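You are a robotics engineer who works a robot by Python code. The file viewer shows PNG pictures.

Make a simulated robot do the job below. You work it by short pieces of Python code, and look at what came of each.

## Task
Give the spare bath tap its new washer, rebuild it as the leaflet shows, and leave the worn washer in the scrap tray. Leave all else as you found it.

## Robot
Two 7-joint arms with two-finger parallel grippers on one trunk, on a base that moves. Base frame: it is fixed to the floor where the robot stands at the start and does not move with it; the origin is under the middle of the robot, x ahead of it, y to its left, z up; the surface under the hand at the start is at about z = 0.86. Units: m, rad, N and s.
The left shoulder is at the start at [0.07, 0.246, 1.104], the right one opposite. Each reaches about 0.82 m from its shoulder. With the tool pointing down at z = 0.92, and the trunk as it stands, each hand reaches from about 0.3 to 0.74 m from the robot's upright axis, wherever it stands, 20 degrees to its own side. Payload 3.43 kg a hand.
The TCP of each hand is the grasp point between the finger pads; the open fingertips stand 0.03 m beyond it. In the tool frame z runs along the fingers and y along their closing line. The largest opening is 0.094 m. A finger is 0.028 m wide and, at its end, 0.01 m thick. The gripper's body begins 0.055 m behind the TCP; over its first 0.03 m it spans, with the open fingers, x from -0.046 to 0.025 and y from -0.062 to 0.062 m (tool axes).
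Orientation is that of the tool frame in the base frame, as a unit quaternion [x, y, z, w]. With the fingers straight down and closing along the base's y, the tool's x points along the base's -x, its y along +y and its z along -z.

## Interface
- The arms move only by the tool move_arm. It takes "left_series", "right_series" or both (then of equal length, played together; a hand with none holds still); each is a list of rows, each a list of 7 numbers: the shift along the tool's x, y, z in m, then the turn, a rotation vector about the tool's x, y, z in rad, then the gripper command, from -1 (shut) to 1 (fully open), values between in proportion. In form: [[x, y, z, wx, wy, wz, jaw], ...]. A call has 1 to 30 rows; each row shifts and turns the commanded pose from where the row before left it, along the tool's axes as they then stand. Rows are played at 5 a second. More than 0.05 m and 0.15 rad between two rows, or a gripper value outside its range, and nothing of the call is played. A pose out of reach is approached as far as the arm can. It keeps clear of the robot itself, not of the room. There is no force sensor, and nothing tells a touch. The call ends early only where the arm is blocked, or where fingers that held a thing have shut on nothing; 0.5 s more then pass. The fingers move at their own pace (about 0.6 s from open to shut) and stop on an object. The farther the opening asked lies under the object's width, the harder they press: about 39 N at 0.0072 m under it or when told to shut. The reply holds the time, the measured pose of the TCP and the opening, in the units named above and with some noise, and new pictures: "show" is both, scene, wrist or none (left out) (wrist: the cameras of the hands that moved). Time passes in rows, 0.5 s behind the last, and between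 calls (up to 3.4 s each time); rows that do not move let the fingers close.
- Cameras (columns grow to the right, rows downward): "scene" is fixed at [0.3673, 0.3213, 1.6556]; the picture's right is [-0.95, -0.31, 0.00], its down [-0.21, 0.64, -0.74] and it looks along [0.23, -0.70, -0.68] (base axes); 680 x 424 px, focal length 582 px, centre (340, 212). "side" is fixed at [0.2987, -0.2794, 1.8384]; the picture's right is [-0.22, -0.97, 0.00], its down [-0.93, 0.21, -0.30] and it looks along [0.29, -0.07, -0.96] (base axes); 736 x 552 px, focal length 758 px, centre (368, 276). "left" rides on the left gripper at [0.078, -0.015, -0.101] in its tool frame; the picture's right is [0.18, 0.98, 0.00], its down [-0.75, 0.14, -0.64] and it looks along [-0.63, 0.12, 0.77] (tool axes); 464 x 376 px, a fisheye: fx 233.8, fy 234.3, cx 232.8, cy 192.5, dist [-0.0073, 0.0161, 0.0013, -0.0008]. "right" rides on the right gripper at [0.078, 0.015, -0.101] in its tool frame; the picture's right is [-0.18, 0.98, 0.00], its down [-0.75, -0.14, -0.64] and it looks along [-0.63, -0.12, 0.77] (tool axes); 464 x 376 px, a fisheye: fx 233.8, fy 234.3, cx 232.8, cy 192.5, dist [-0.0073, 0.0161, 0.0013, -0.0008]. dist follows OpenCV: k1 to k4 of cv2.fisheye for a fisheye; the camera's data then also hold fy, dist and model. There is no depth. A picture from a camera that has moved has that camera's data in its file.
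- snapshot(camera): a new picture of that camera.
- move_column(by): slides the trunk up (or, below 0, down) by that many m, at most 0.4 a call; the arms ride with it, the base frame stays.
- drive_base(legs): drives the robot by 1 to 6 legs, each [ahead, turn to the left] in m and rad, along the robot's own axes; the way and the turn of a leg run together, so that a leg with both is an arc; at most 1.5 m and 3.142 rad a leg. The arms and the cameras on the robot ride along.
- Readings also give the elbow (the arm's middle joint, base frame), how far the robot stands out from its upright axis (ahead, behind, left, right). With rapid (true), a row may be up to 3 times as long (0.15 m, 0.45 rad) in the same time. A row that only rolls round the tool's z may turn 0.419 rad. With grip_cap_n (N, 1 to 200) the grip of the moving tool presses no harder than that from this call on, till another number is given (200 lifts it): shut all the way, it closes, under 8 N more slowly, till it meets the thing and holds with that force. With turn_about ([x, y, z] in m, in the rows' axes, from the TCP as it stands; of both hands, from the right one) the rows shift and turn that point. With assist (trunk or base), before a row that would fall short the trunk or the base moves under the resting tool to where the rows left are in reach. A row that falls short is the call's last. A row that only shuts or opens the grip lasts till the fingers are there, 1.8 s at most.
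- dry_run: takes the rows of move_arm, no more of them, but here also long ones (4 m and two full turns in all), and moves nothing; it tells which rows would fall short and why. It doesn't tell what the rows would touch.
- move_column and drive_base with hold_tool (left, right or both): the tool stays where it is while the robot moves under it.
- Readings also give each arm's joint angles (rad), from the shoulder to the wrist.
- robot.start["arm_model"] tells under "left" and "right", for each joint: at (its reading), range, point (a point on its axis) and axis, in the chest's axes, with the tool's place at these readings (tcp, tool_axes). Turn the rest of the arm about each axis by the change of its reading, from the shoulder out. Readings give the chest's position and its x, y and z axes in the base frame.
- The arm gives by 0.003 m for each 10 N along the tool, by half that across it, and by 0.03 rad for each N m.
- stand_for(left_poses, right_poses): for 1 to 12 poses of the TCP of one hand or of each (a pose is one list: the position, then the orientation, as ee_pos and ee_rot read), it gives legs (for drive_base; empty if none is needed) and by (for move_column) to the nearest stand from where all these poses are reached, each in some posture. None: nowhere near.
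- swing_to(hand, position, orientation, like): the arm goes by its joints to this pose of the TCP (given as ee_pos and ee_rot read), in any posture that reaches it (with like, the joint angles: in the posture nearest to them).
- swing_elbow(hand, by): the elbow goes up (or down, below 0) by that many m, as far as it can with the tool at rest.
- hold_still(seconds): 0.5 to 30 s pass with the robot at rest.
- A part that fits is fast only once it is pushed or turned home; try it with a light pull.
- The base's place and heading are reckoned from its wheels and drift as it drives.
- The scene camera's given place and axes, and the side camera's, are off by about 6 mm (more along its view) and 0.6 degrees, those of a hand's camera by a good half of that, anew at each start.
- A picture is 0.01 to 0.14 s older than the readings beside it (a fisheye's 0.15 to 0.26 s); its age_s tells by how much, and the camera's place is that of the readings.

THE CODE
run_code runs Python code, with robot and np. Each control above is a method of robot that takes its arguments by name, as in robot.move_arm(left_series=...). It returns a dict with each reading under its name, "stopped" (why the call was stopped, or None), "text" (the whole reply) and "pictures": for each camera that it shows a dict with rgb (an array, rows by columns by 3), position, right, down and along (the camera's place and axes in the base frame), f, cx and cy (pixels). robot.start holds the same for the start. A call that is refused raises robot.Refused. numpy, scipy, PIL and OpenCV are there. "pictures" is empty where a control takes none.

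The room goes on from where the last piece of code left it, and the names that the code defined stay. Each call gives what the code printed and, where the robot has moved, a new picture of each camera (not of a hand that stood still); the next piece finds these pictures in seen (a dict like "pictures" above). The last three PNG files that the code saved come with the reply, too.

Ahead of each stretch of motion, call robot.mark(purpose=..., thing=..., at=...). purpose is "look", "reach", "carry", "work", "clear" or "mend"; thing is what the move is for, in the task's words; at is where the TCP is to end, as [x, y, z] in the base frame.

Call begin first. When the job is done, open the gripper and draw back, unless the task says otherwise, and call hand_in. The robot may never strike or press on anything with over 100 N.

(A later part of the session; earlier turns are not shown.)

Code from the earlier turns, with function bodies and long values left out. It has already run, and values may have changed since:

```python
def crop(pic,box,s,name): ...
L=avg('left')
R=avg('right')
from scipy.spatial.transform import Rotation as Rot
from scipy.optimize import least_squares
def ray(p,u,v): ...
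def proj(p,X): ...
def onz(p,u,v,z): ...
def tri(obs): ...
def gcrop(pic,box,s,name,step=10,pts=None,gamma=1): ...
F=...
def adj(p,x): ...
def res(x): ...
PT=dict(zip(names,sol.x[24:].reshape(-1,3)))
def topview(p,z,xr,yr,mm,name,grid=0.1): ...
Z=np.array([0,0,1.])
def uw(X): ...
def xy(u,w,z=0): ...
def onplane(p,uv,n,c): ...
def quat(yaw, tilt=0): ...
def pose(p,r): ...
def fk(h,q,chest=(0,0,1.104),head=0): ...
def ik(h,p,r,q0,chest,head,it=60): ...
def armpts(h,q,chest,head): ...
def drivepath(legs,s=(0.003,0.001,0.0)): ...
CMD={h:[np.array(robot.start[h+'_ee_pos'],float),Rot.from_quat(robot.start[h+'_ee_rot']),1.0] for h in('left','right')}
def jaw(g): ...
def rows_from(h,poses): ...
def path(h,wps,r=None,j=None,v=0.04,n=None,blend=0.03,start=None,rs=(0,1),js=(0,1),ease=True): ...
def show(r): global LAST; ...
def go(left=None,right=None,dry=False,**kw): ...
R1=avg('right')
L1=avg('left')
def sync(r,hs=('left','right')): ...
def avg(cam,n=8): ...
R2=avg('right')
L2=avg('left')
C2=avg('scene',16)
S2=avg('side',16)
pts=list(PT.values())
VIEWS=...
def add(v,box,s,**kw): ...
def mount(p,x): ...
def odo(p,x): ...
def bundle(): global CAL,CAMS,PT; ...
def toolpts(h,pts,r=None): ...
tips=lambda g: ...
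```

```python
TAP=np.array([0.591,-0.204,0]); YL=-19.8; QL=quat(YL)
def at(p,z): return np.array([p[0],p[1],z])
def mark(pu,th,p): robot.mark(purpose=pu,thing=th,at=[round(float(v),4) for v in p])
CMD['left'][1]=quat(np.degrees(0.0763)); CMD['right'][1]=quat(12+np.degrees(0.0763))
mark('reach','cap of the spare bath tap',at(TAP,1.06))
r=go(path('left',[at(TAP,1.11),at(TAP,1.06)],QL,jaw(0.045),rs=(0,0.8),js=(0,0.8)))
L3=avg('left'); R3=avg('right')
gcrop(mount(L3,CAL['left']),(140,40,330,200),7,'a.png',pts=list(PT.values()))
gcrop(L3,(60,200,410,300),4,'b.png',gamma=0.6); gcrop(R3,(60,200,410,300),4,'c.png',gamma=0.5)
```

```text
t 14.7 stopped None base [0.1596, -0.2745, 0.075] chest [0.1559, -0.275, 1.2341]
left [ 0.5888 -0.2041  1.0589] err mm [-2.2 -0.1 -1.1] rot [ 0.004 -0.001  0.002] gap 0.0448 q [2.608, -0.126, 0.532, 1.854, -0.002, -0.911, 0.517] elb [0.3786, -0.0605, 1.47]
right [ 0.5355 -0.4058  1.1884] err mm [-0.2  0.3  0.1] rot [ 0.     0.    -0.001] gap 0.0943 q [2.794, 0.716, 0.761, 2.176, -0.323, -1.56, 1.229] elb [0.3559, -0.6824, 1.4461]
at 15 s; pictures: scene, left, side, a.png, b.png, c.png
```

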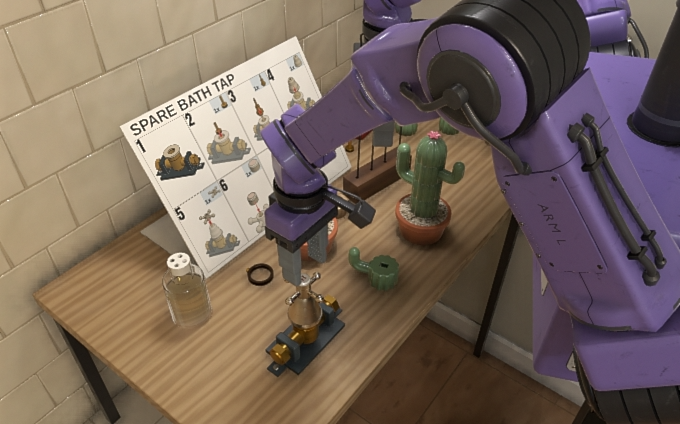

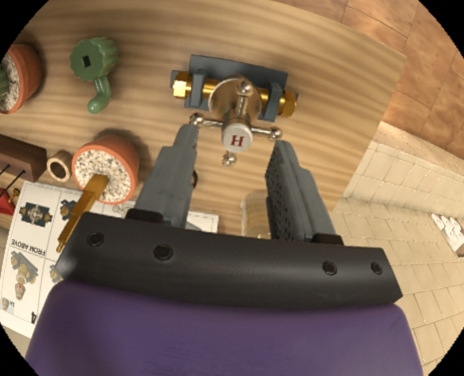

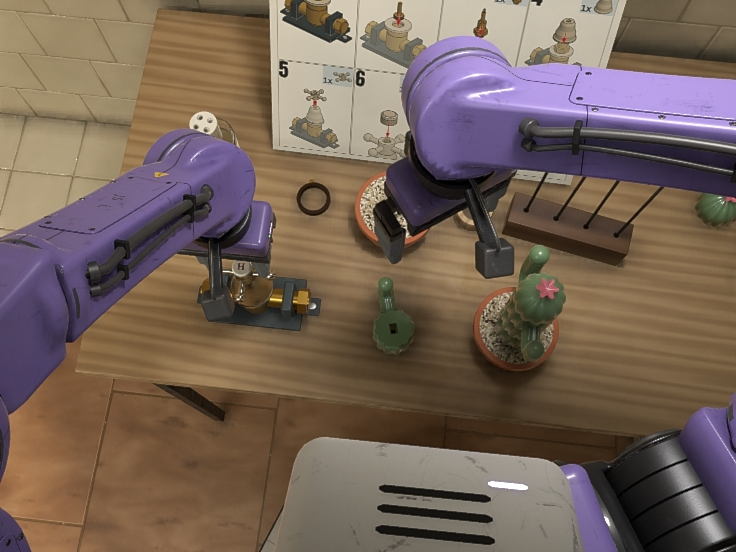

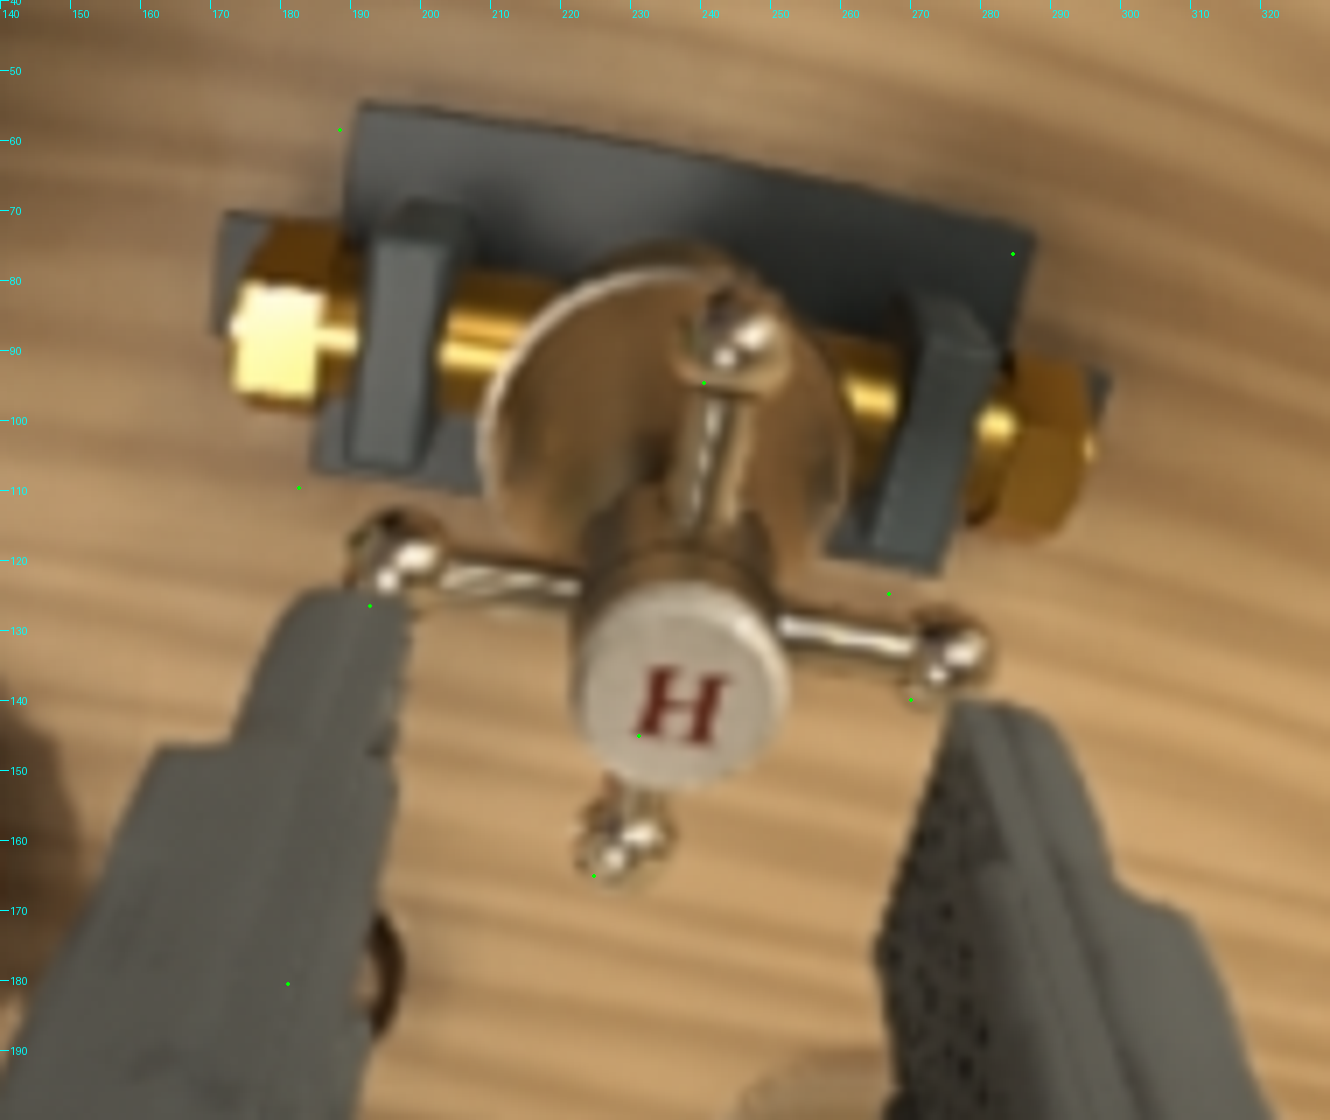

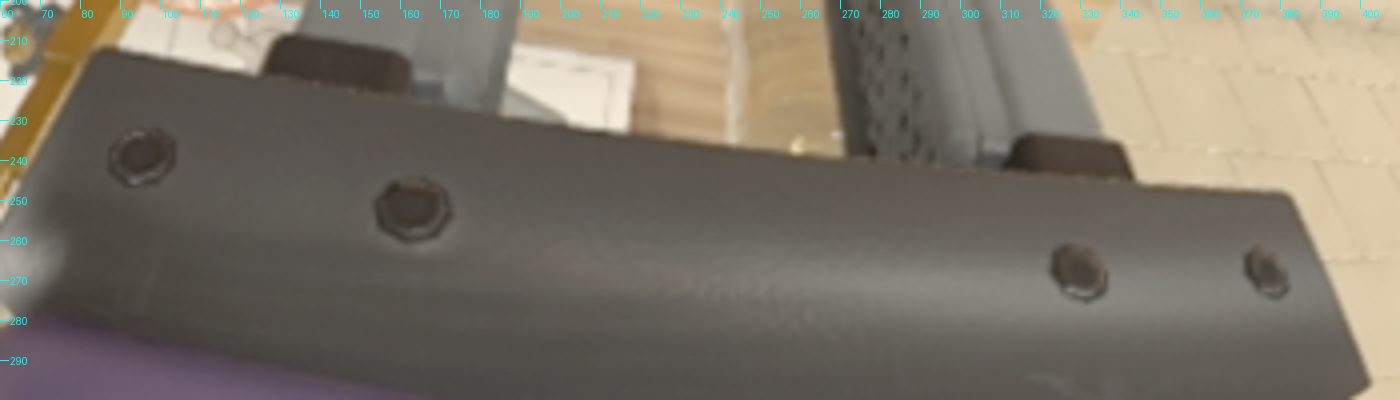

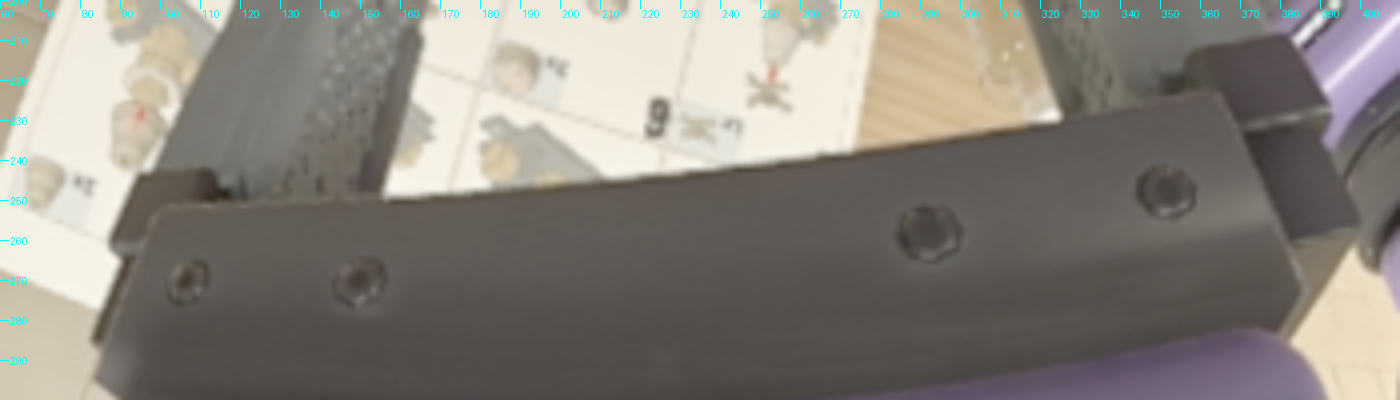

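```python
VIEWS['L3']=(L3,'l',2)
add('L3',(140,40),7,cap=(684,695),bnear=(732,336),bright=(397,557),bleft=(941,655),bfar=(626,840),pnr=(360,104),pnl=(1036,236),pfr=(311,471),pfl=(941,577))
def nomcam(h):
    p=dict(L3 if h=='left' else R3); s=1 if h=='left' else -1
    M=Rot.from_matrix(np.c_[[0.1847*s,0.9828,0],[-0.7535,0.1416*s,-0.642],[-0.631,0.1186*s,0.7667]]).as_matrix()
    p['position']=np.array([0.078,-0.0147*s,-0.101]); p['right'],p['down'],p['along']=M.T; return p
NOM={h:nomcam(h) for h in('left','right')}
GO={'left':dict(tip=[(0.094,-1,1,158,120),(0.094,1,1,313.2,147.6),(0.094,1,-1,299,181.6),(0.0448,1,1,275.7,140),(0.0448,1,-1,264.6,175.7),(0.0448,-1,1,198.9,125.3)],
     body=[(95.5,239.2),(163.5,252.2),(330,268),(376.7,268.2),(84.2,211.7),(382.7,248.2)]),
    'right':dict(tip=[(0.094,-1,1,157.7,155.2),(0.094,-1,-1,171.3,185.8),(0.094,1,1,304.8,131.6),(0.094,1,-1,305.4,168.7)],
     body=[(107,270.2),(149.7,270.2),(292.2,258.2),(351.5,247.7),(99.5,252),(365.2,222.5)])}
G0=np.array([0.022,-0.065,0.025,0.043,0.02,0.05,-0.055,0.014,0.03,0.0]); GS=np.array([.01,.01,.01,.01,.01,.01,.003,.0005,.0007,.001])
def gres(h,m,g):
    c=mount(NOM[h],m); o=GO[h]
    X=[[sx*g[7],sy*(gp/2+g[9]),g[8]] for gp,sy,sx,_,_ in o['tip']]+[[g[0],y,g[1]] for y in(-g[3],-g[2],g[2],g[3])]+[[g[4],y,g[6]] for y in(-g[5],g[5])]
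    return (proj(c,np.array(X))-np.array([t[3:] for t in o['tip']]+o['body'])).ravel()
def tapmodel(t):
    x,y,yw,zc,zb,rb,pa,pb,zp=t; u=np.array([np.cos(yw),np.sin(yw),0]); w=np.array([-u[1],u[0],0]); c=np.array([x,y,0])
    return dict(cap=c+zc*Z,bfar=c+rb*u+zb*Z,bnear=c-rb*u+zb*Z,bleft=c+rb*w+zb*Z,bright=c-rb*w+zb*Z,pnr=c-pa*u-pb*w+zp*Z,pnl=c-pa*u+pb*w+zp*Z,pfr=c+pa*u-pb*w+zp*Z,pfl=c+pa*u+pb*w+zp*Z)
def bundle():
    global PT,CAL,CAMS,TM,G,TC
    T0=np.array([0.591,-0.204,np.radians(-19.8),1.011,0.991,0.031,0.035,0.06,0.868]); tn=list(tapmodel(T0))
    vn=list(VIEWS); fn=[k for k in F if len(F[k])>1 and k not in tn]; nm=tn+fn; nv=len(vn); o=15+6*nv
    X0=np.array([tri([(VIEWS[c][0],*uv) for c,uv in F[k].items()])[0] for k in fn])
    idx={v:[i for i,k in enumerate(nm) if v in F[k]] for v in vn}; ob={v:np.array([F[nm[i]][v] for i in idx[v]]) for v in vn}
    def mk(x):
        cc={}
        for i,v in enumerate(vn):
            p,t,st=VIEWS[v]
            if t=='l': p=mount(p,x[:6])
            if t=='r': p=mount(p,x[6:12])
            p=adj(p,x[15+6*i:21+6*i])
            if st==1: p=odo(p,x[12:15])
            cc[v]=p
        return cc
    allX=lambda x:np.r_[np.array(list(tapmodel(x[o+10:o+19]).values())),x[o+19:].reshape(-1,3)]
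    def res(x):
        cc=mk(x); X=allX(x); r=[((proj(cc[v],X[idx[v]])-ob[v])/0.4).ravel() for v in vn if idx[v]]
        r+=[x[:3]/0.003,x[3:6]/0.005,x[6:9]/0.003,x[9:12]/0.005,x[12:15]/0.03]; g=x[o:o+10]
        r+=[gres('left',x[:6],g)/0.5,gres('right',x[6:12],g)/0.5,(g-G0)/GS]
        for i,v in enumerate(vn):
            s=(0.004,0.007) if VIEWS[v][1] in 'SC' else (0.0013,0.003)
            r+=[x[15+6*i:18+6*i]/s[0],x[18+6*i:21+6*i]/s[1]]
        return np.concatenate(r)
    s=least_squares(res,np.r_[np.zeros(o),G0,T0,X0.ravel()],loss='soft_l1',f_scale=2,x_scale=0.001); x=s.x
    CAL={'left':x[:6],'right':x[6:12]}; CAMS=mk(x); PT=dict(zip(nm,allX(x))); G=x[o:o+10]; TM=x[o+10:o+19]; TC={h:mount(NOM[h],CAL[h]) for h in CAL}
    print('cost',s.cost,len(s.fun),'mount',x[:12].reshape(2,6),'odo',x[12:15],'G',G,'TM',TM,np.degrees(TM[2]))
    for i,v in enumerate(vn): print(v,x[15+6*i:21+6*i])
    print(gres('left',x[:6],G).round(1),gres('right',x[6:12],G).round(1))
bundle()
def toolpose(h,cam):
    Mw=np.c_[cam['right'],cam['down'],cam['along']]; c=TC[h]; Mt=np.c_[c['right'],c['down'],c['along']]
    r=Rot.from_matrix(Mw@Mt.T); return cam['position']-r.apply(c['position']),r
p_,r_=toolpose('left',CAMS['L3']); print(p_,(r_*QL.inv()).as_rotvec(),'cap in tool',r_.inv().apply(PT['cap']-p_))
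def withpic(c,p): q=dict(c); q['rgb']=p['rgb']; return q
def fixed(cam,n=8): return withpic(CAMS['C' if cam=='scene' else 'S'],avg(cam,n))
tp=p_+r_.apply(tips(0.0448))
gcrop(fixed('scene'),(255,230,355,350),9,'a.png',pts=np.r_[tp,list(PT.values())]); gcrop(CAMS['L3'],(140,40,330,200),6,'b.png',pts=np.r_[tp,list(PT.values())])
```

```text
cost 88.83300056158686 397 mount [[-0.0006  0.0022  0.0103  0.0048  0.     -0.0031]
 [ 0.0003 -0.0021  0.0004  0.0002 -0.0023 -0.0031]] odo [-0.0028 -0.0026 -0.0037] G [ 0.0237 -0.0636  0.0215  0.0392  0.0227  0.0473 -0.0547  0.0136  0.0298
  0.0007] TM [ 0.5924 -0.2023 -0.3444  1.0066  0.9853  0.0314  0.0347  0.0598  0.8625] -19.735098251174424
S [ 0.003  -0.001  -0.0014  0.0018  0.0015 -0.0043]
C [ 0.0027  0.0008  0.0027 -0.004   0.007   0.006 ]
L [-0.0013  0.0009 -0.0005  0.0014 -0.0015  0.0002]
R [ 0.0005 -0.0008 -0.001   0.0023 -0.0012 -0.0025]
L1 [-0.0007  0.0001  0.001  -0.0007 -0.0001  0.0002]
R1 [ 0.0009 -0.0002 -0.0003 -0.004   0.002  -0.0021]
L2 [-0.0004  0.0003 -0.      0.0006  0.0023  0.0003]
R2 [-0.0004  0.0009  0.      0.0021 -0.0024  0.0006]
L3 [ 0.0008 -0.0013  0.0008 -0.0008  0.0038 -0.0005]
[-0.1  0.4  0.  -0.1 -0.2  0.1  0.7 -0.6  0.   0.1  0.1  0.5  0.2 -0.
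  0.   0.2  0.  -0.1 -0.1 -0.1 -0.4 -0.3 -0.2 -0.1] [ 0.5  0.   0.2  1.1 -0.1 -0.5 -0.1 -1.6 -0.3  0.1  0.1  0.   0.2 -0.1
  0.1 -0.  -0.1  0.1 -0.4  0.2]
[ 0.5901 -0.2043  1.0595] [0.0038 0.0051 0.0007] cap in tool [-0.0018  0.0025  0.0529]
at 15 s; pictures: a.png, b.png
```

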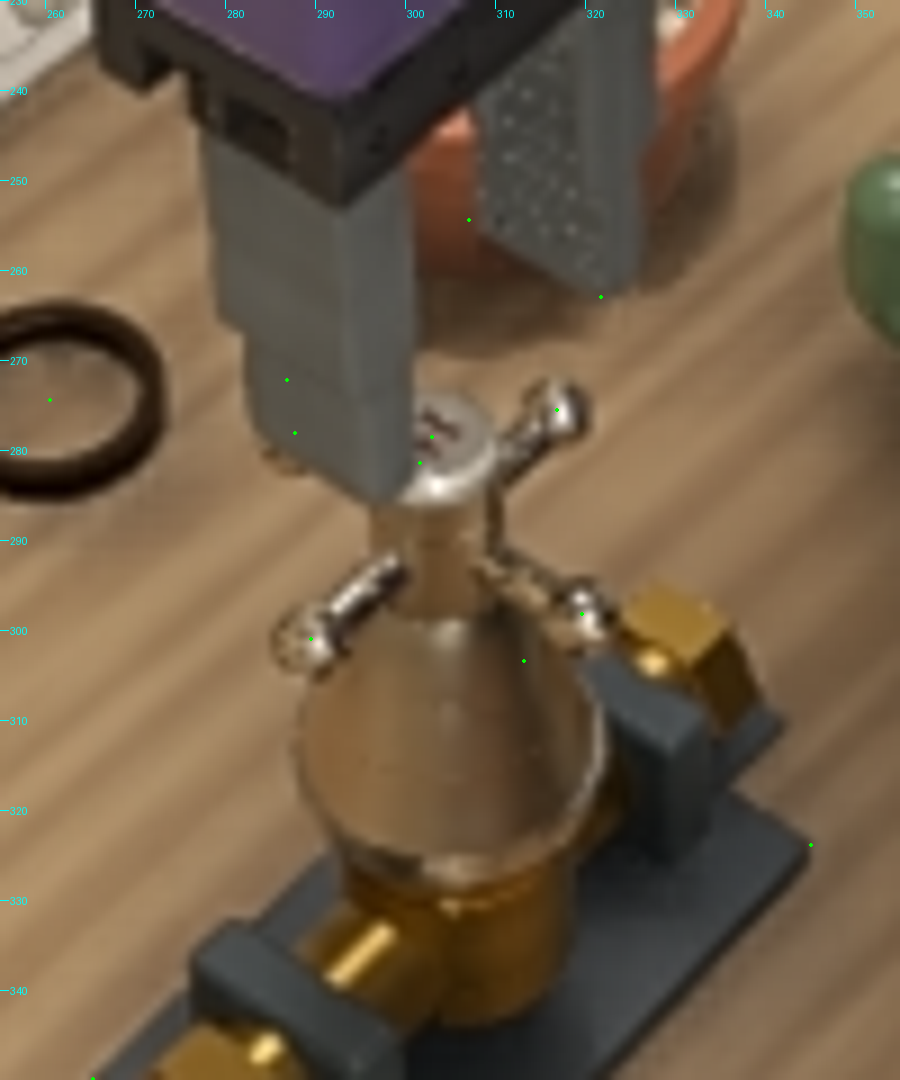

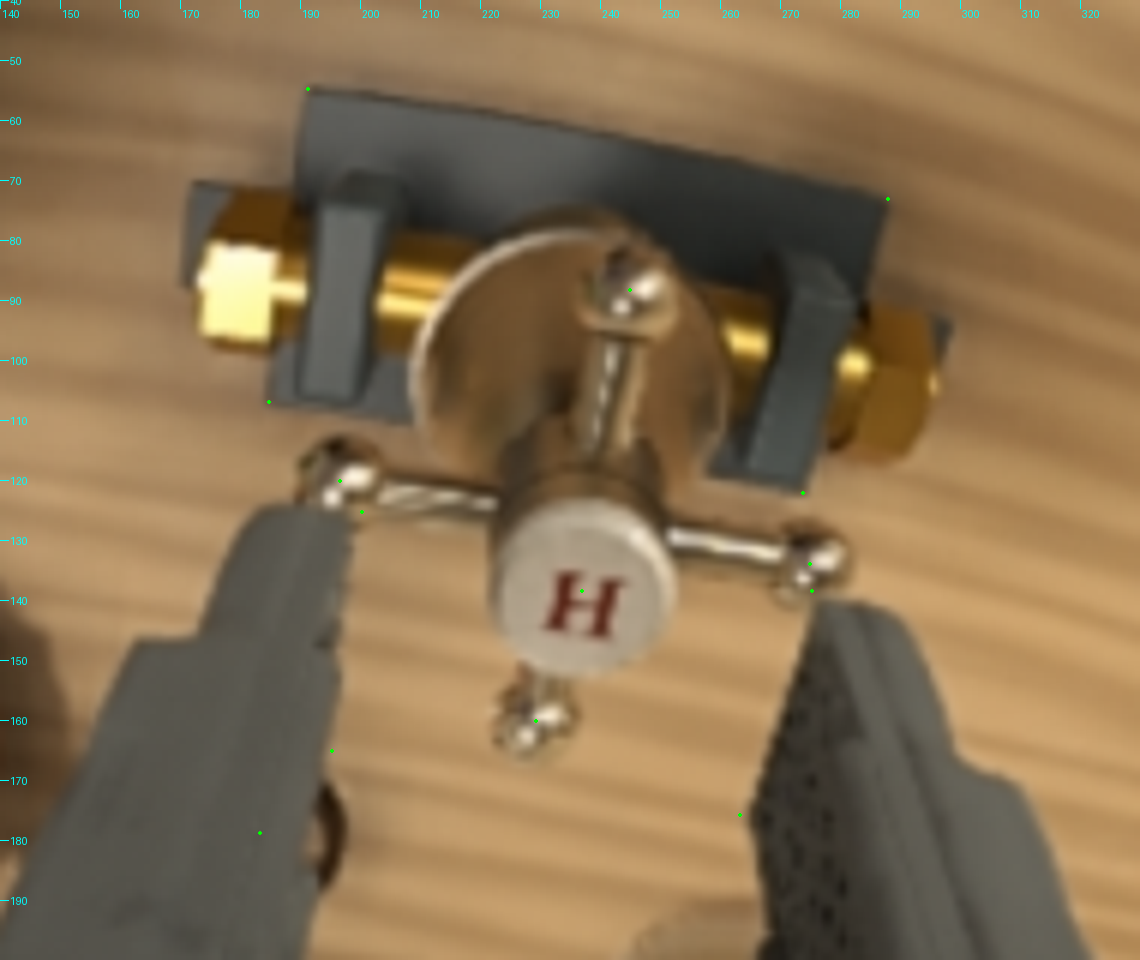

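```python
def circ(c,r,z,n=48):
    t=np.linspace(0,2*np.pi,n,endpoint=False); return np.c_[c[0]+r*np.cos(t),c[1]+r*np.sin(t),np.full(n,z)]
def oncyl(p,uv,c,r):
    o,d=ray(p,*uv); oo=o[:2]-np.array(c[:2]); A=d[:2]@d[:2]; B=oo@d[:2]; Cc=oo@oo-r*r
    return o+d*(-B-np.sqrt(max(B*B-A*Cc,0)))/A
def fitcirc(p,uvs,c):
    f=lambda v:[np.linalg.norm(onz(p,*uv,v[1])[:2]-c[:2])-v[0] for uv in uvs]
    s=least_squares(f,[0.02,0.95]); return s.x,s.fun
cv=lambda box,s,l:[(box[0]+x/s,box[1]+y/s) for x,y in l]
c3=CAMS['L3']
print('cap joint',oncyl(c3,(140+688/7,40+547/7),TM,0.0108))
print('cap top',fitcirc(c3,cv((140,40),7,[(578,690),(790,695),(690,583),(680,788)]),TM))
print('rim',fitcirc(c3,cv((140,40),7,[(477,430),(530,322),(660,264),(853,460),(828,370)]),TM))
print('rim sc',fitcirc(CAMS['C'],cv((255,230),9,[(297,745),(610,740),(455,885)]),TM))
print('hub bottom',oncyl(CAMS['C'],(255+445/9,230+619/9),TM,0.011))
print('table',oncyl(CAMS['C'],(150+1039/7,240+946/7),PT['pnl'],0), PT['leafR'],PT['leafL'],PT['ring'],PT['wdisc'],PT['wtop'])
pts=np.r_[circ(TM,0.0108,0.994),circ(TM,0.0108,1.005),circ(TM,0.026,0.926),circ(TM,0.011,0.976)]
gcrop(c3,(195,65,285,165),11,'a.png',pts=pts); gcrop(CAMS['C'],(275,265,335,350),12,'b.png',pts=pts); gcrop(CAMS['L'],(0,55,75,125),12,'c.png',pts=pts)
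```

```text
cap joint [ 0.582  -0.1996  0.9948]
cap top (array([0.0111, 1.0064]), array([-0.001 ,  0.0001,  0.0005,  0.0004]))
rim (array([0.0267, 0.9256]), array([ 0.001 ,  0.0003,  0.0003, -0.0001, -0.0015]))
rim sc (array([0.0274, 0.9223]), array([-0.0008,  0.0009, -0.0001]))
hub bottom [ 0.5875 -0.1924  0.9734]
table [ 0.5797 -0.1344  0.8577] [ 0.6589 -0.6608  0.8542] [ 0.806  -0.2641  0.8616] [ 0.7186 -0.3039  0.8606] [ 0.6812 -0.7232  0.8609] [ 0.6806 -0.7229  0.8922]
at 15 s; pictures: a.png, b.png, c.png
```

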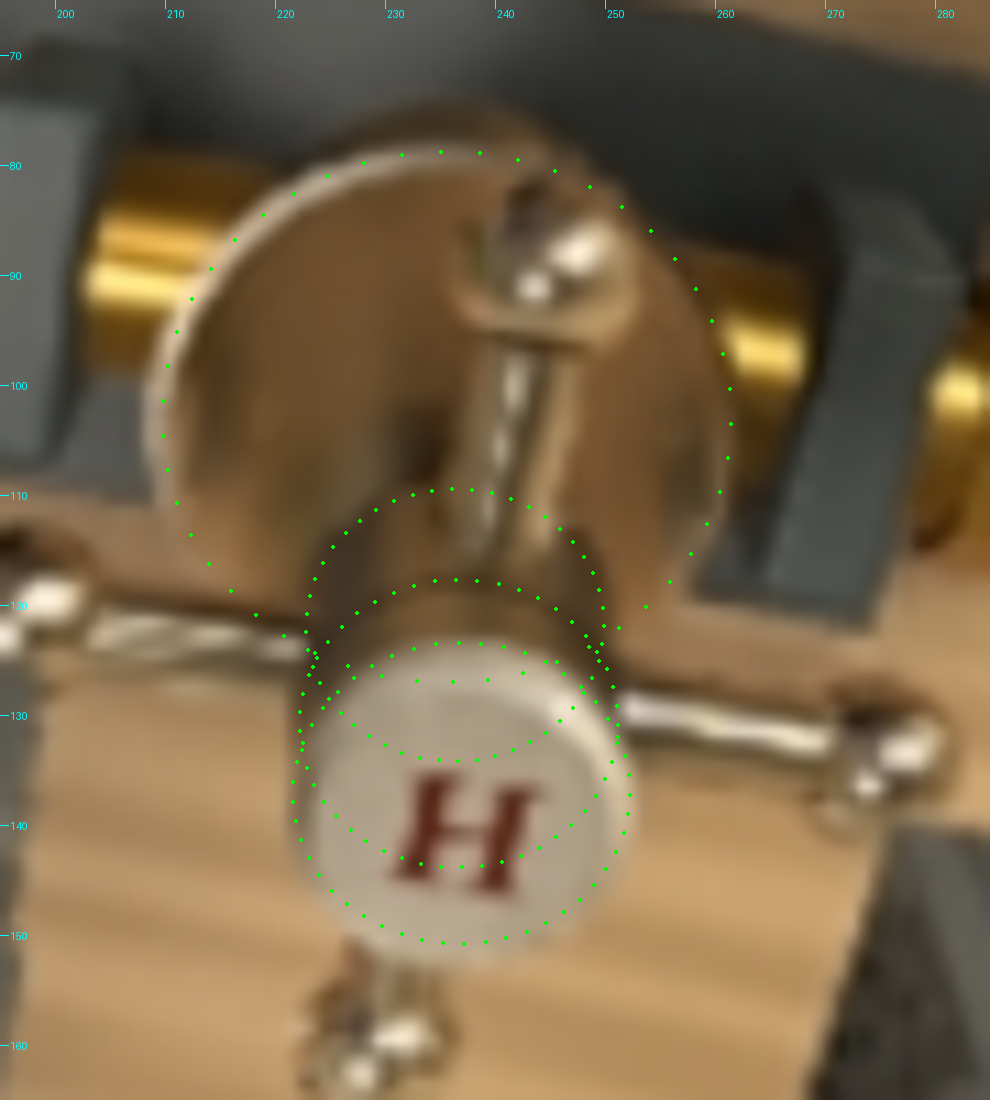

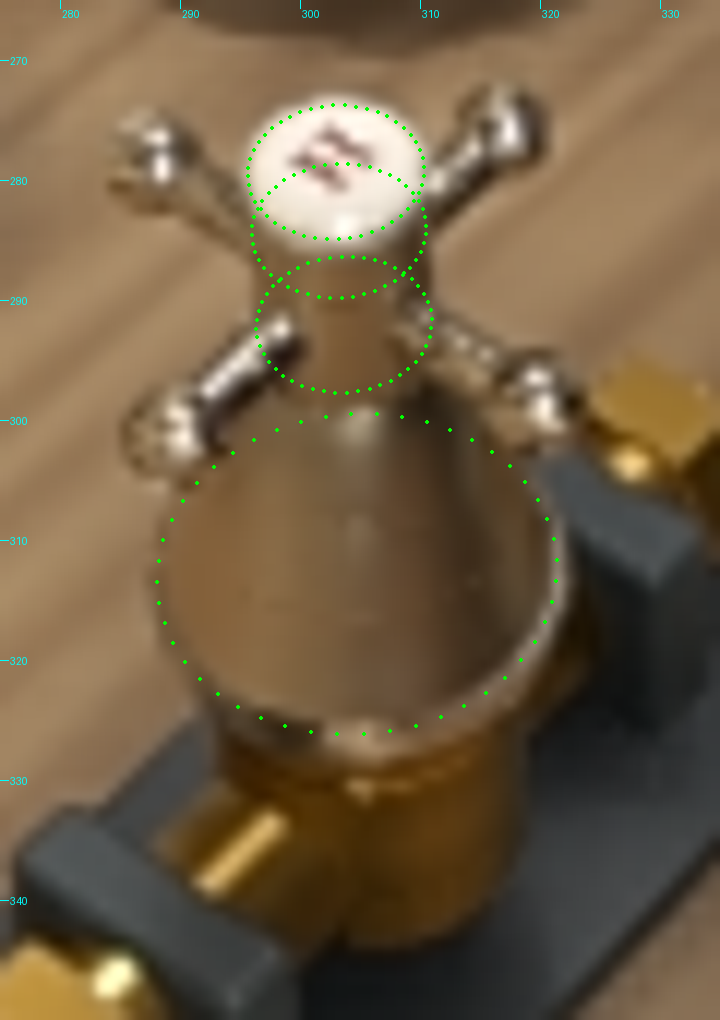

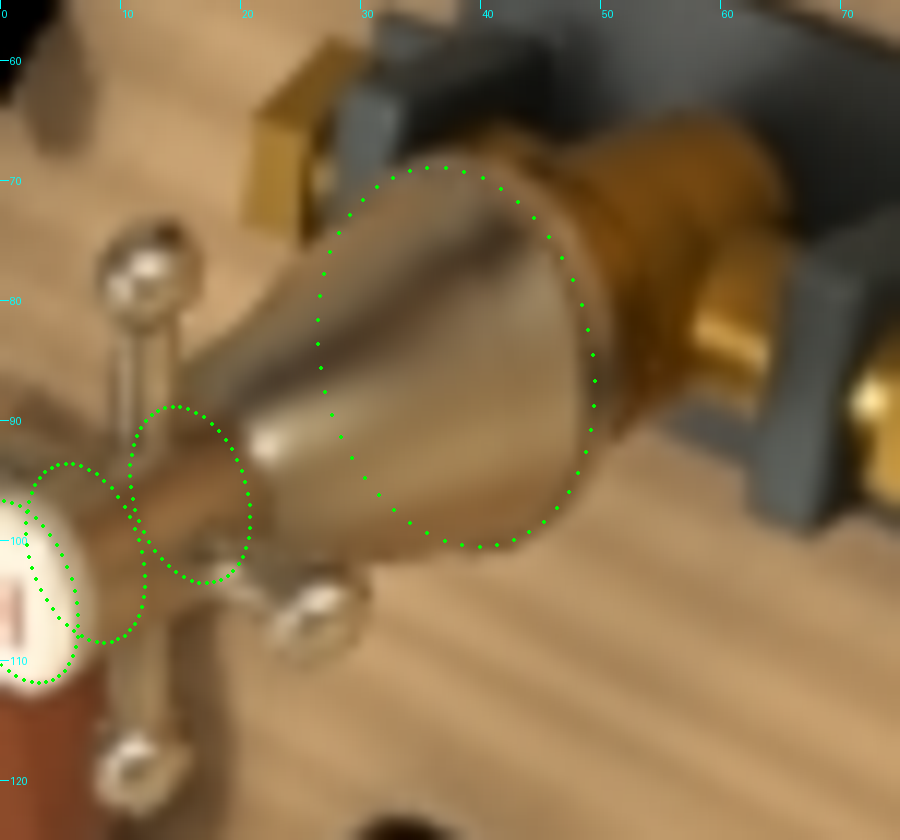

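```python
TAP=np.array([0.5937,-0.2024,0]); ZC=1.0268
mark('reach','cap of the spare bath tap',at(TAP,ZC))
r=go(path('left',[at(TAP,1.045),at(TAP,ZC)],QL,jaw(0.032),v=0.012))
def cmdcam(h,pic,p=None,r=None):
    p=CMD[h][0] if p is None else p; r=CMD[h][1] if r is None else r; c=dict(TC[h]); c['rgb']=pic['rgb']; c['position']=p+r.apply(TC[h]['position'])
    for a in('right','down','along'): c[a]=r.apply(TC[h][a])
    return c
L4=avg('left'); c4=cmdcam('left',L4)
DL=np.r_[TAP[:2]-TM[:2],0.0004]
tm=np.array(list(tapmodel(TM).values()))+DL
pts=np.r_[circ(TAP,0.011,0.9948),circ(TAP,0.011,1.005),tm]
gcrop(c4,(160,50,320,200),8,'a.png',pts=pts); gcrop(fixed('scene'),(265,245,345,335),11,'b.png',pts=CMD['left'][0]-DL+QL.apply(tips(0.032)))
```

```text
t 16.1 stopped None base [0.1596, -0.2745, 0.075] chest [0.1562, -0.275, 1.2341]
left [ 0.5932 -0.201   1.0259] err mm [-0.5  1.4 -0.9] rot [0.004 0.001 0.004] gap 0.031 q [2.531, -0.161, 0.501, 1.838, -0.035, -0.829, 0.49] elb [0.3968, -0.0708, 1.4519]
right [ 0.5357 -0.4058  1.1883] err mm [0.  0.3 0. ] rot [ 0.002  0.    -0.001] gap 0.0943 q [2.794, 0.716, 0.761, 2.176, -0.323, -1.56, 1.229] elb [0.3559, -0.6824, 1.4461]
at 16 s; pictures: scene, left, side, a.png, b.png
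```

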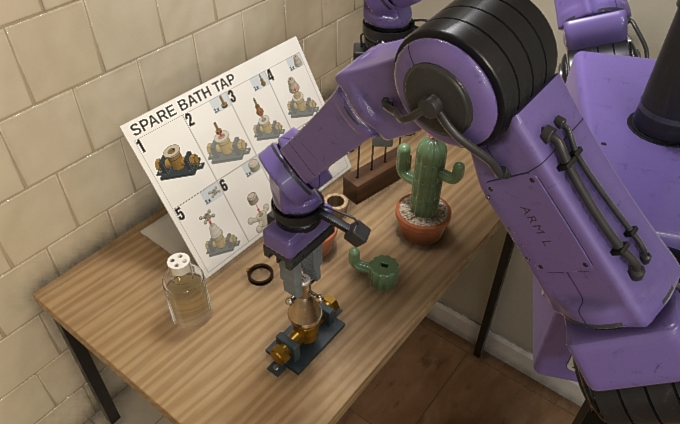

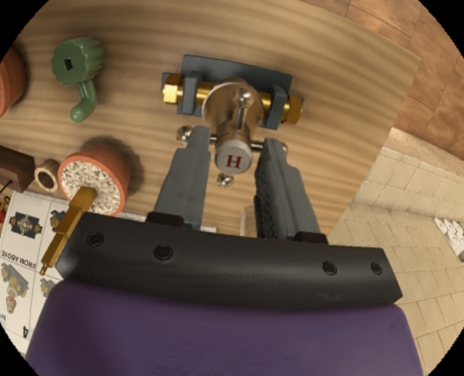

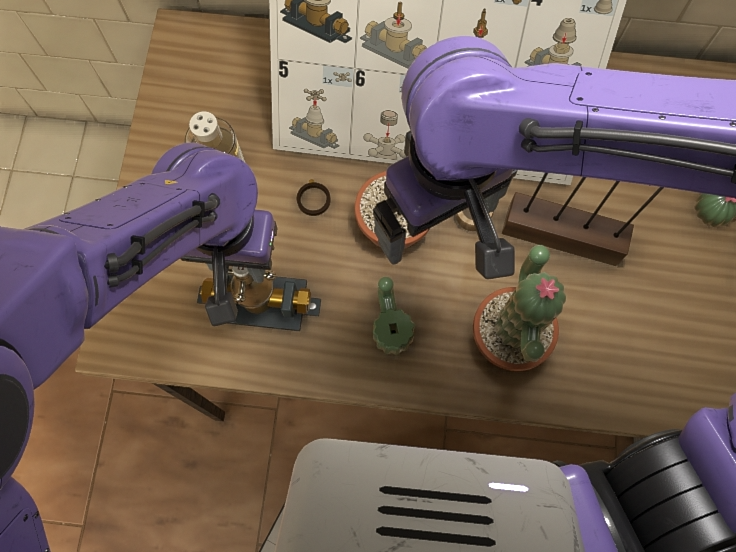

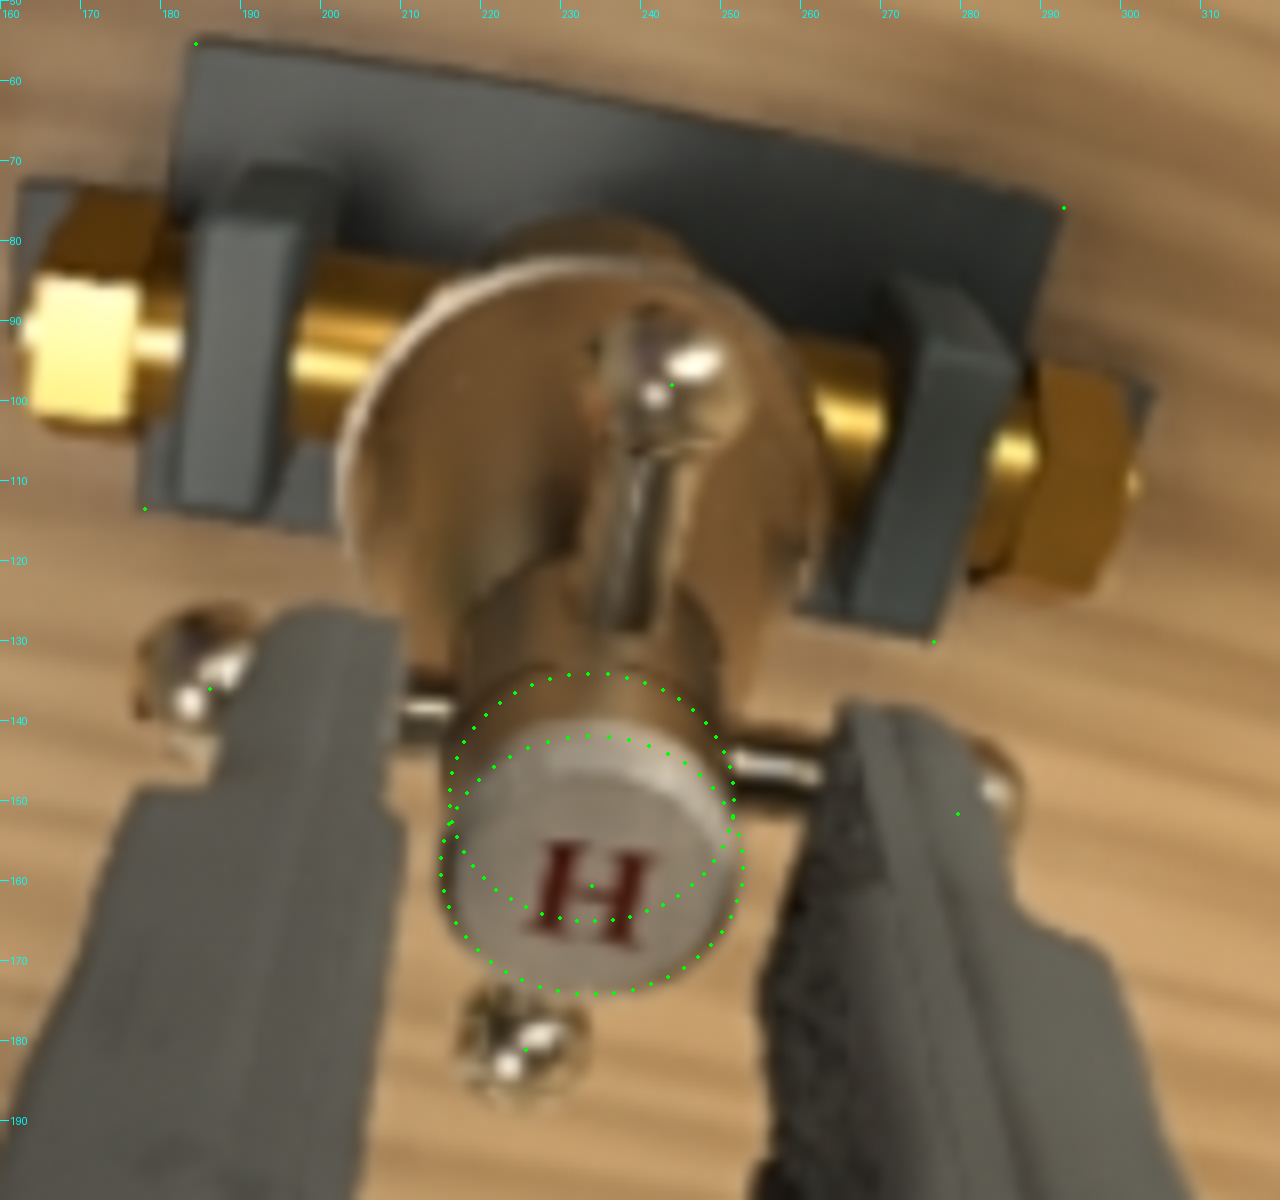

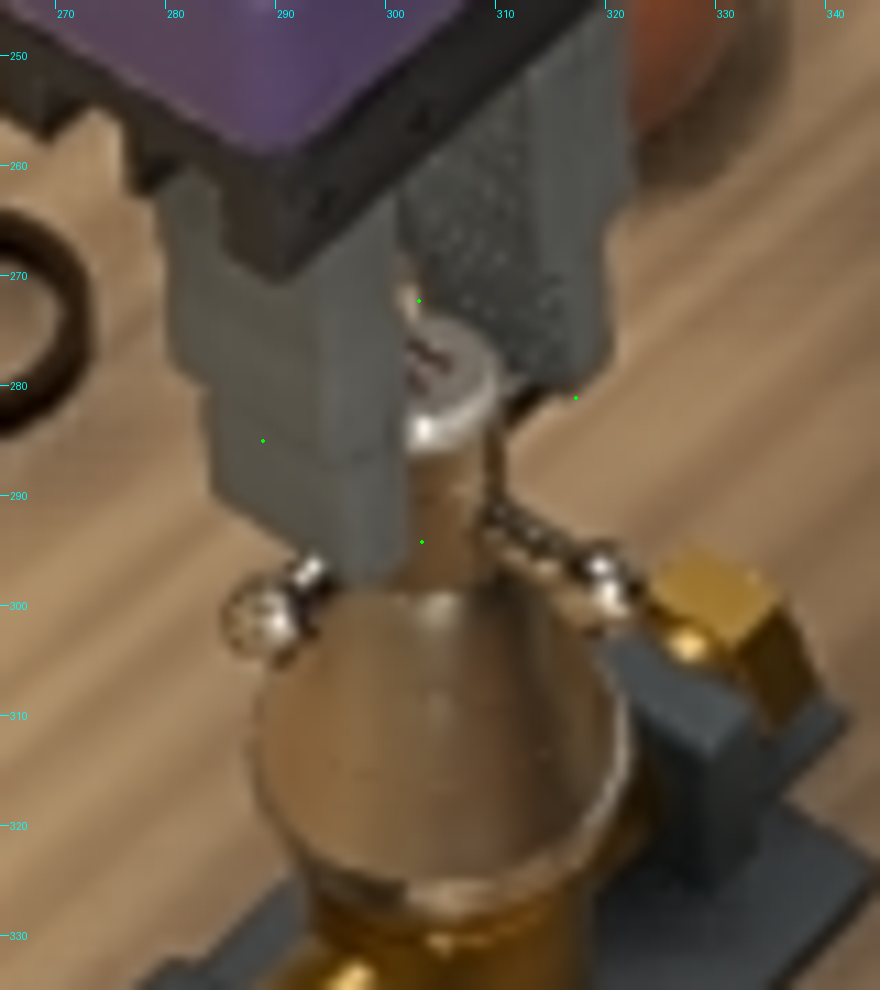

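```python
def grip(h,j): return [[CMD[h][0].copy(),CMD[h][1],j]]
REF={}
mark('work','cap of the spare bath tap',at(TAP,ZC+0.01))
r=go(grip('left',-1),grip_cap_n=25)
REF['cap']=cmdcam('left',avg('left'))
r=go(path('left',[at(TAP,ZC+0.01)],n=4,ease=False))
c5=cmdcam('left',avg('left')); REF['cap_up']=c5
gcrop(REF['cap'],(160,50,320,200),6,'a.png',pts=tm); gcrop(c5,(160,50,320,200),6,'b.png',pts=tm); gcrop(fixed('scene'),(265,245,345,335),9,'c.png')
```

```text
t 17.0 stopped None base [0.1596, -0.2745, 0.075] chest [0.1561, -0.275, 1.2341]
left [ 0.5932 -0.2024  1.0272] err mm [-0.5  0.   0.4] rot [0.004 0.001 0.004] gap 0.021 q [2.529, -0.161, 0.501, 1.836, -0.035, -0.829, 0.492] elb [0.395, -0.0689, 1.448]
right [ 0.5356 -0.4058  1.1883] err mm [-0.1  0.3  0. ] rot [ 0.002  0.    -0.001] gap 0.0943 q [2.794, 0.716, 0.761, 2.176, -0.323, -1.56, 1.229] elb [0.3559, -0.6824, 1.4461]
t 18.2 stopped None base [0.1596, -0.2745, 0.075] chest [0.1573, -0.276, 1.2355]
left [ 0.5932 -0.2017  1.0281] err mm [-0.5  0.7 -8.7] rot [0.003 0.008 0.002] gap 0.0206 q [2.538, -0.155, 0.504, 1.843, -0.03, -0.838, 0.492] elb [0.3952, -0.0684, 1.4536]
right [ 0.539  -0.4074  1.1904] err mm [ 3.3 -1.3  2.1] rot [ 0.002  0.002 -0.001] gap 0.0943 q [2.796, 0.716, 0.761, 2.176, -0.321, -1.562, 1.229] elb [0.3543, -0.6803, 1.4452]
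at 18 s; pictures: scene, left, side, a.png, b.png, c.png
```

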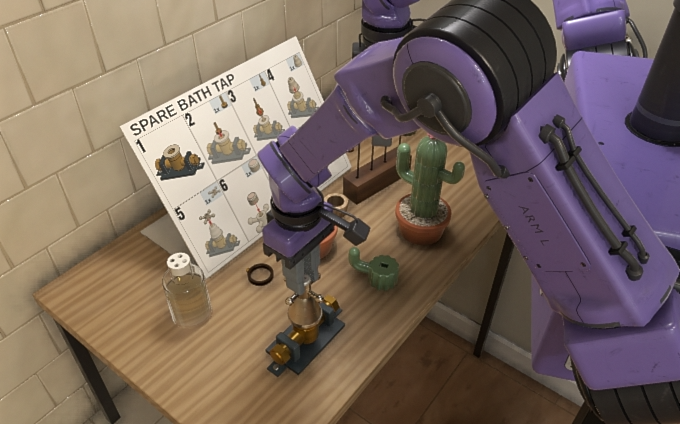

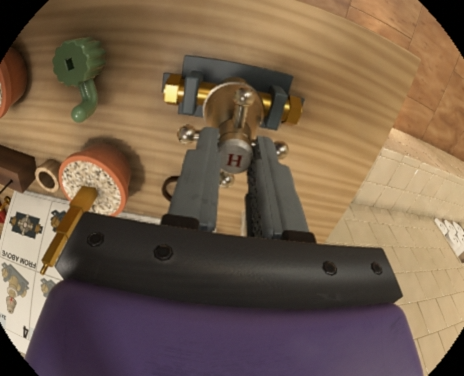

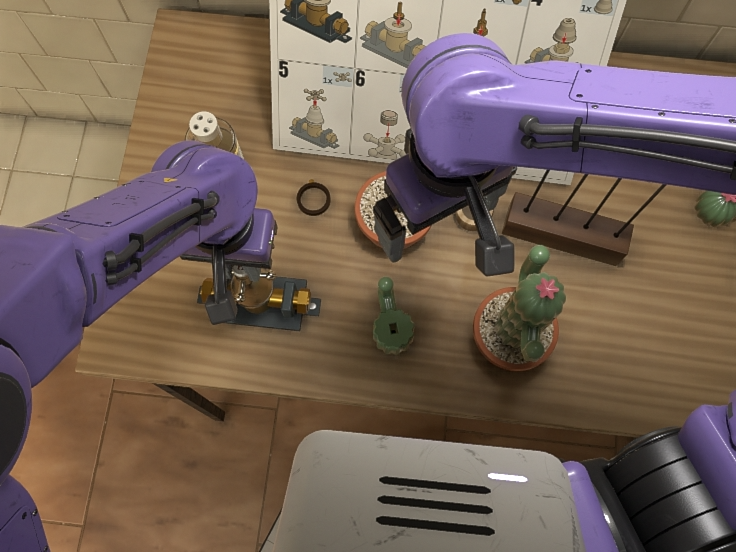

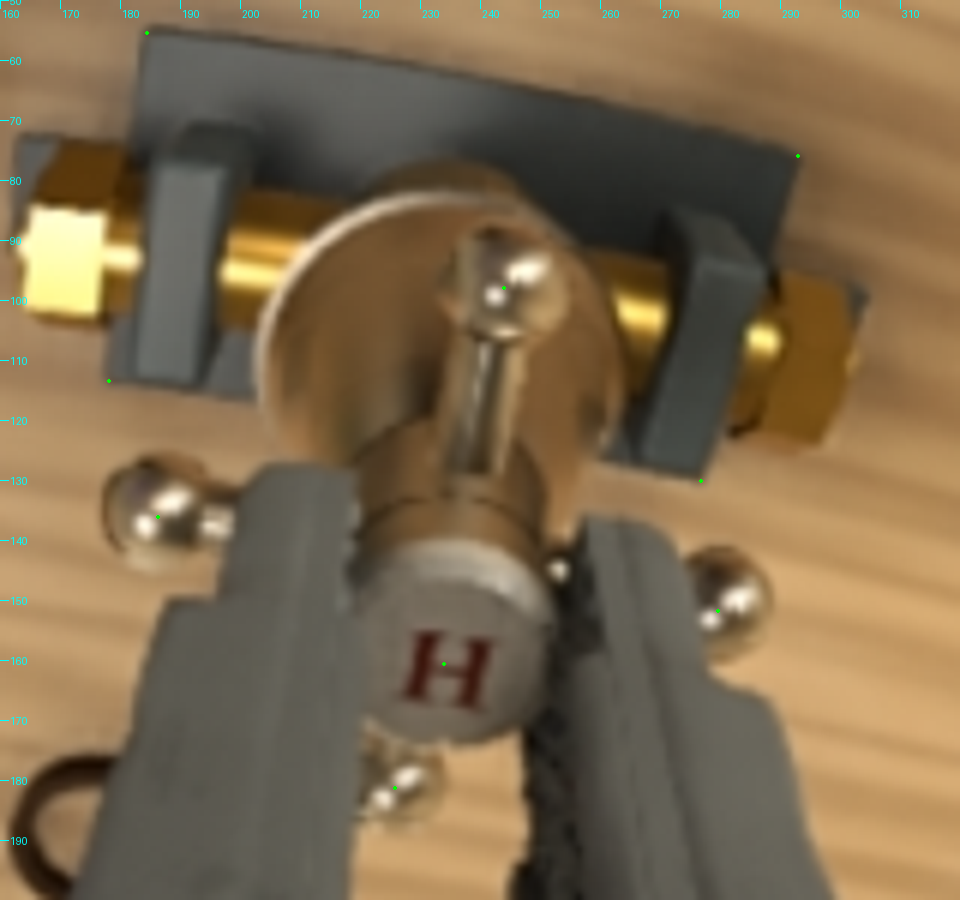

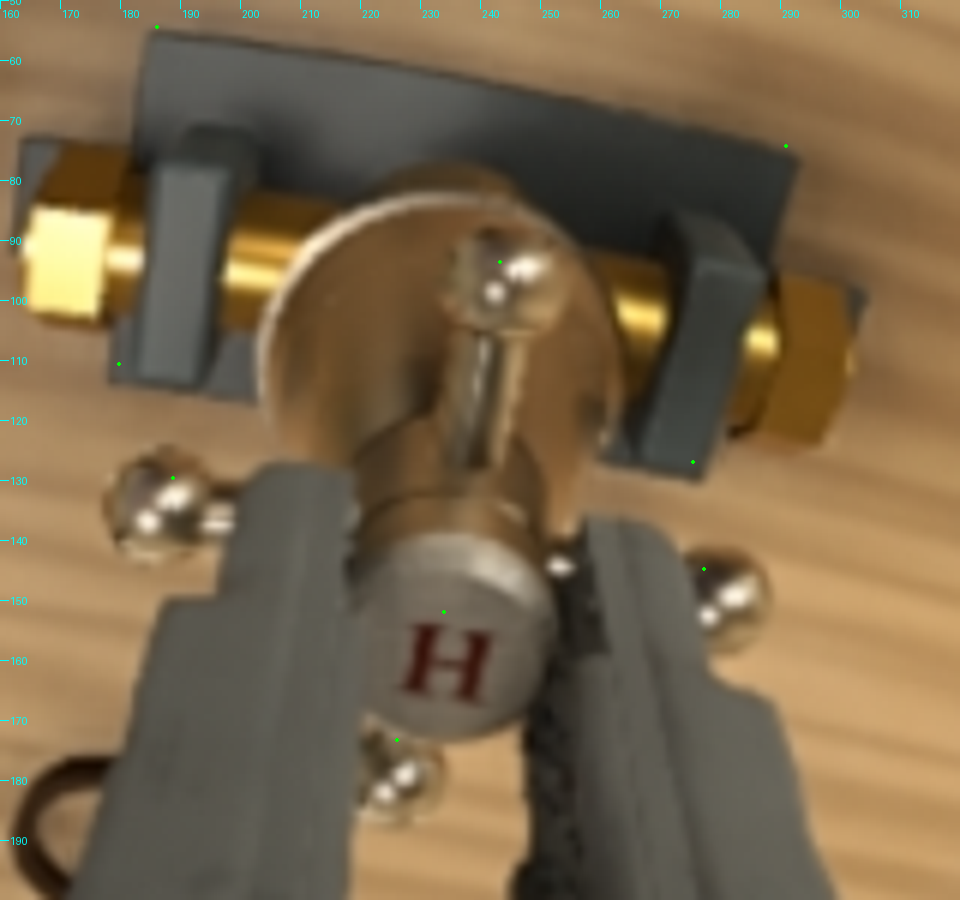

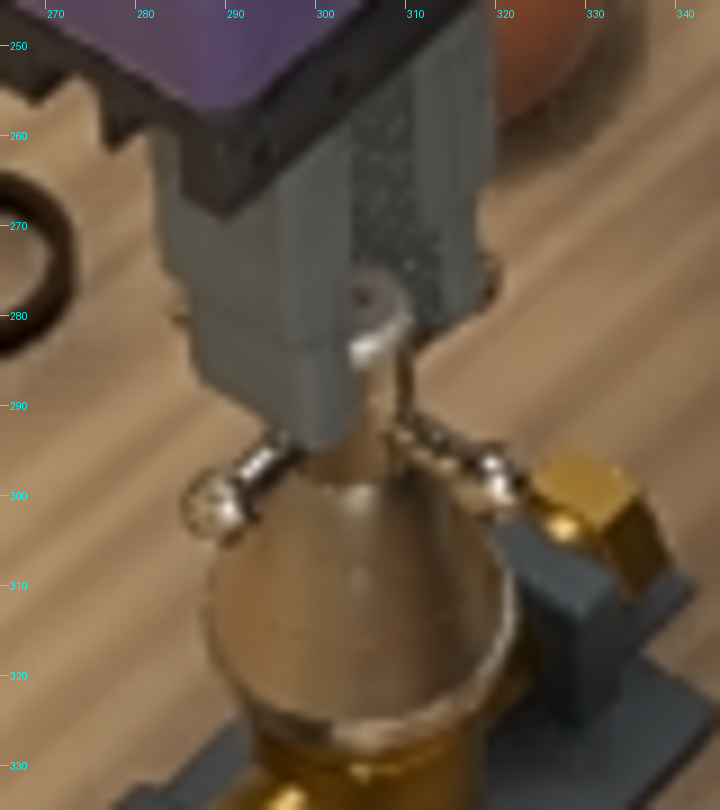

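```python
mark('work','cap of the spare bath tap',at(TAP,ZC+0.002))
p1=path('left',[at(TAP,ZC+0.002)],n=2,ease=False)
p2=path('left',[at(TAP,ZC+0.0022)],quat(YL+30),n=4,start=p1[-1])
r=go(p1+p2)
c6=cmdcam('left',avg('left'))
gcrop(c6,(160,50,320,200),7,'a.png',pts=tm); gcrop(fixed('scene'),(265,245,345,335),9,'c.png')
```

```text
t 19.8 stopped None base [0.1596, -0.2745, 0.075] chest [0.1553, -0.2746, 1.2347]
left [ 0.5939 -0.2033  1.0305] err mm [ 0.2 -0.9  1.5] rot [0.002 0.002 0.   ] gap 0.0207 q [2.567, -0.215, 0.466, 1.84, 0.084, -0.82, 0.92] elb [0.3875, -0.086, 1.455]
right [ 0.5368 -0.4065  1.1891] err mm [ 1.1 -0.4  0.8] rot [ 0.     0.    -0.001] gap 0.0943 q [2.794, 0.716, 0.761, 2.178, -0.323, -1.56, 1.229] elb [0.3556, -0.6823, 1.4475]
at 20 s; pictures: scene, left, side, a.png, c.png
```

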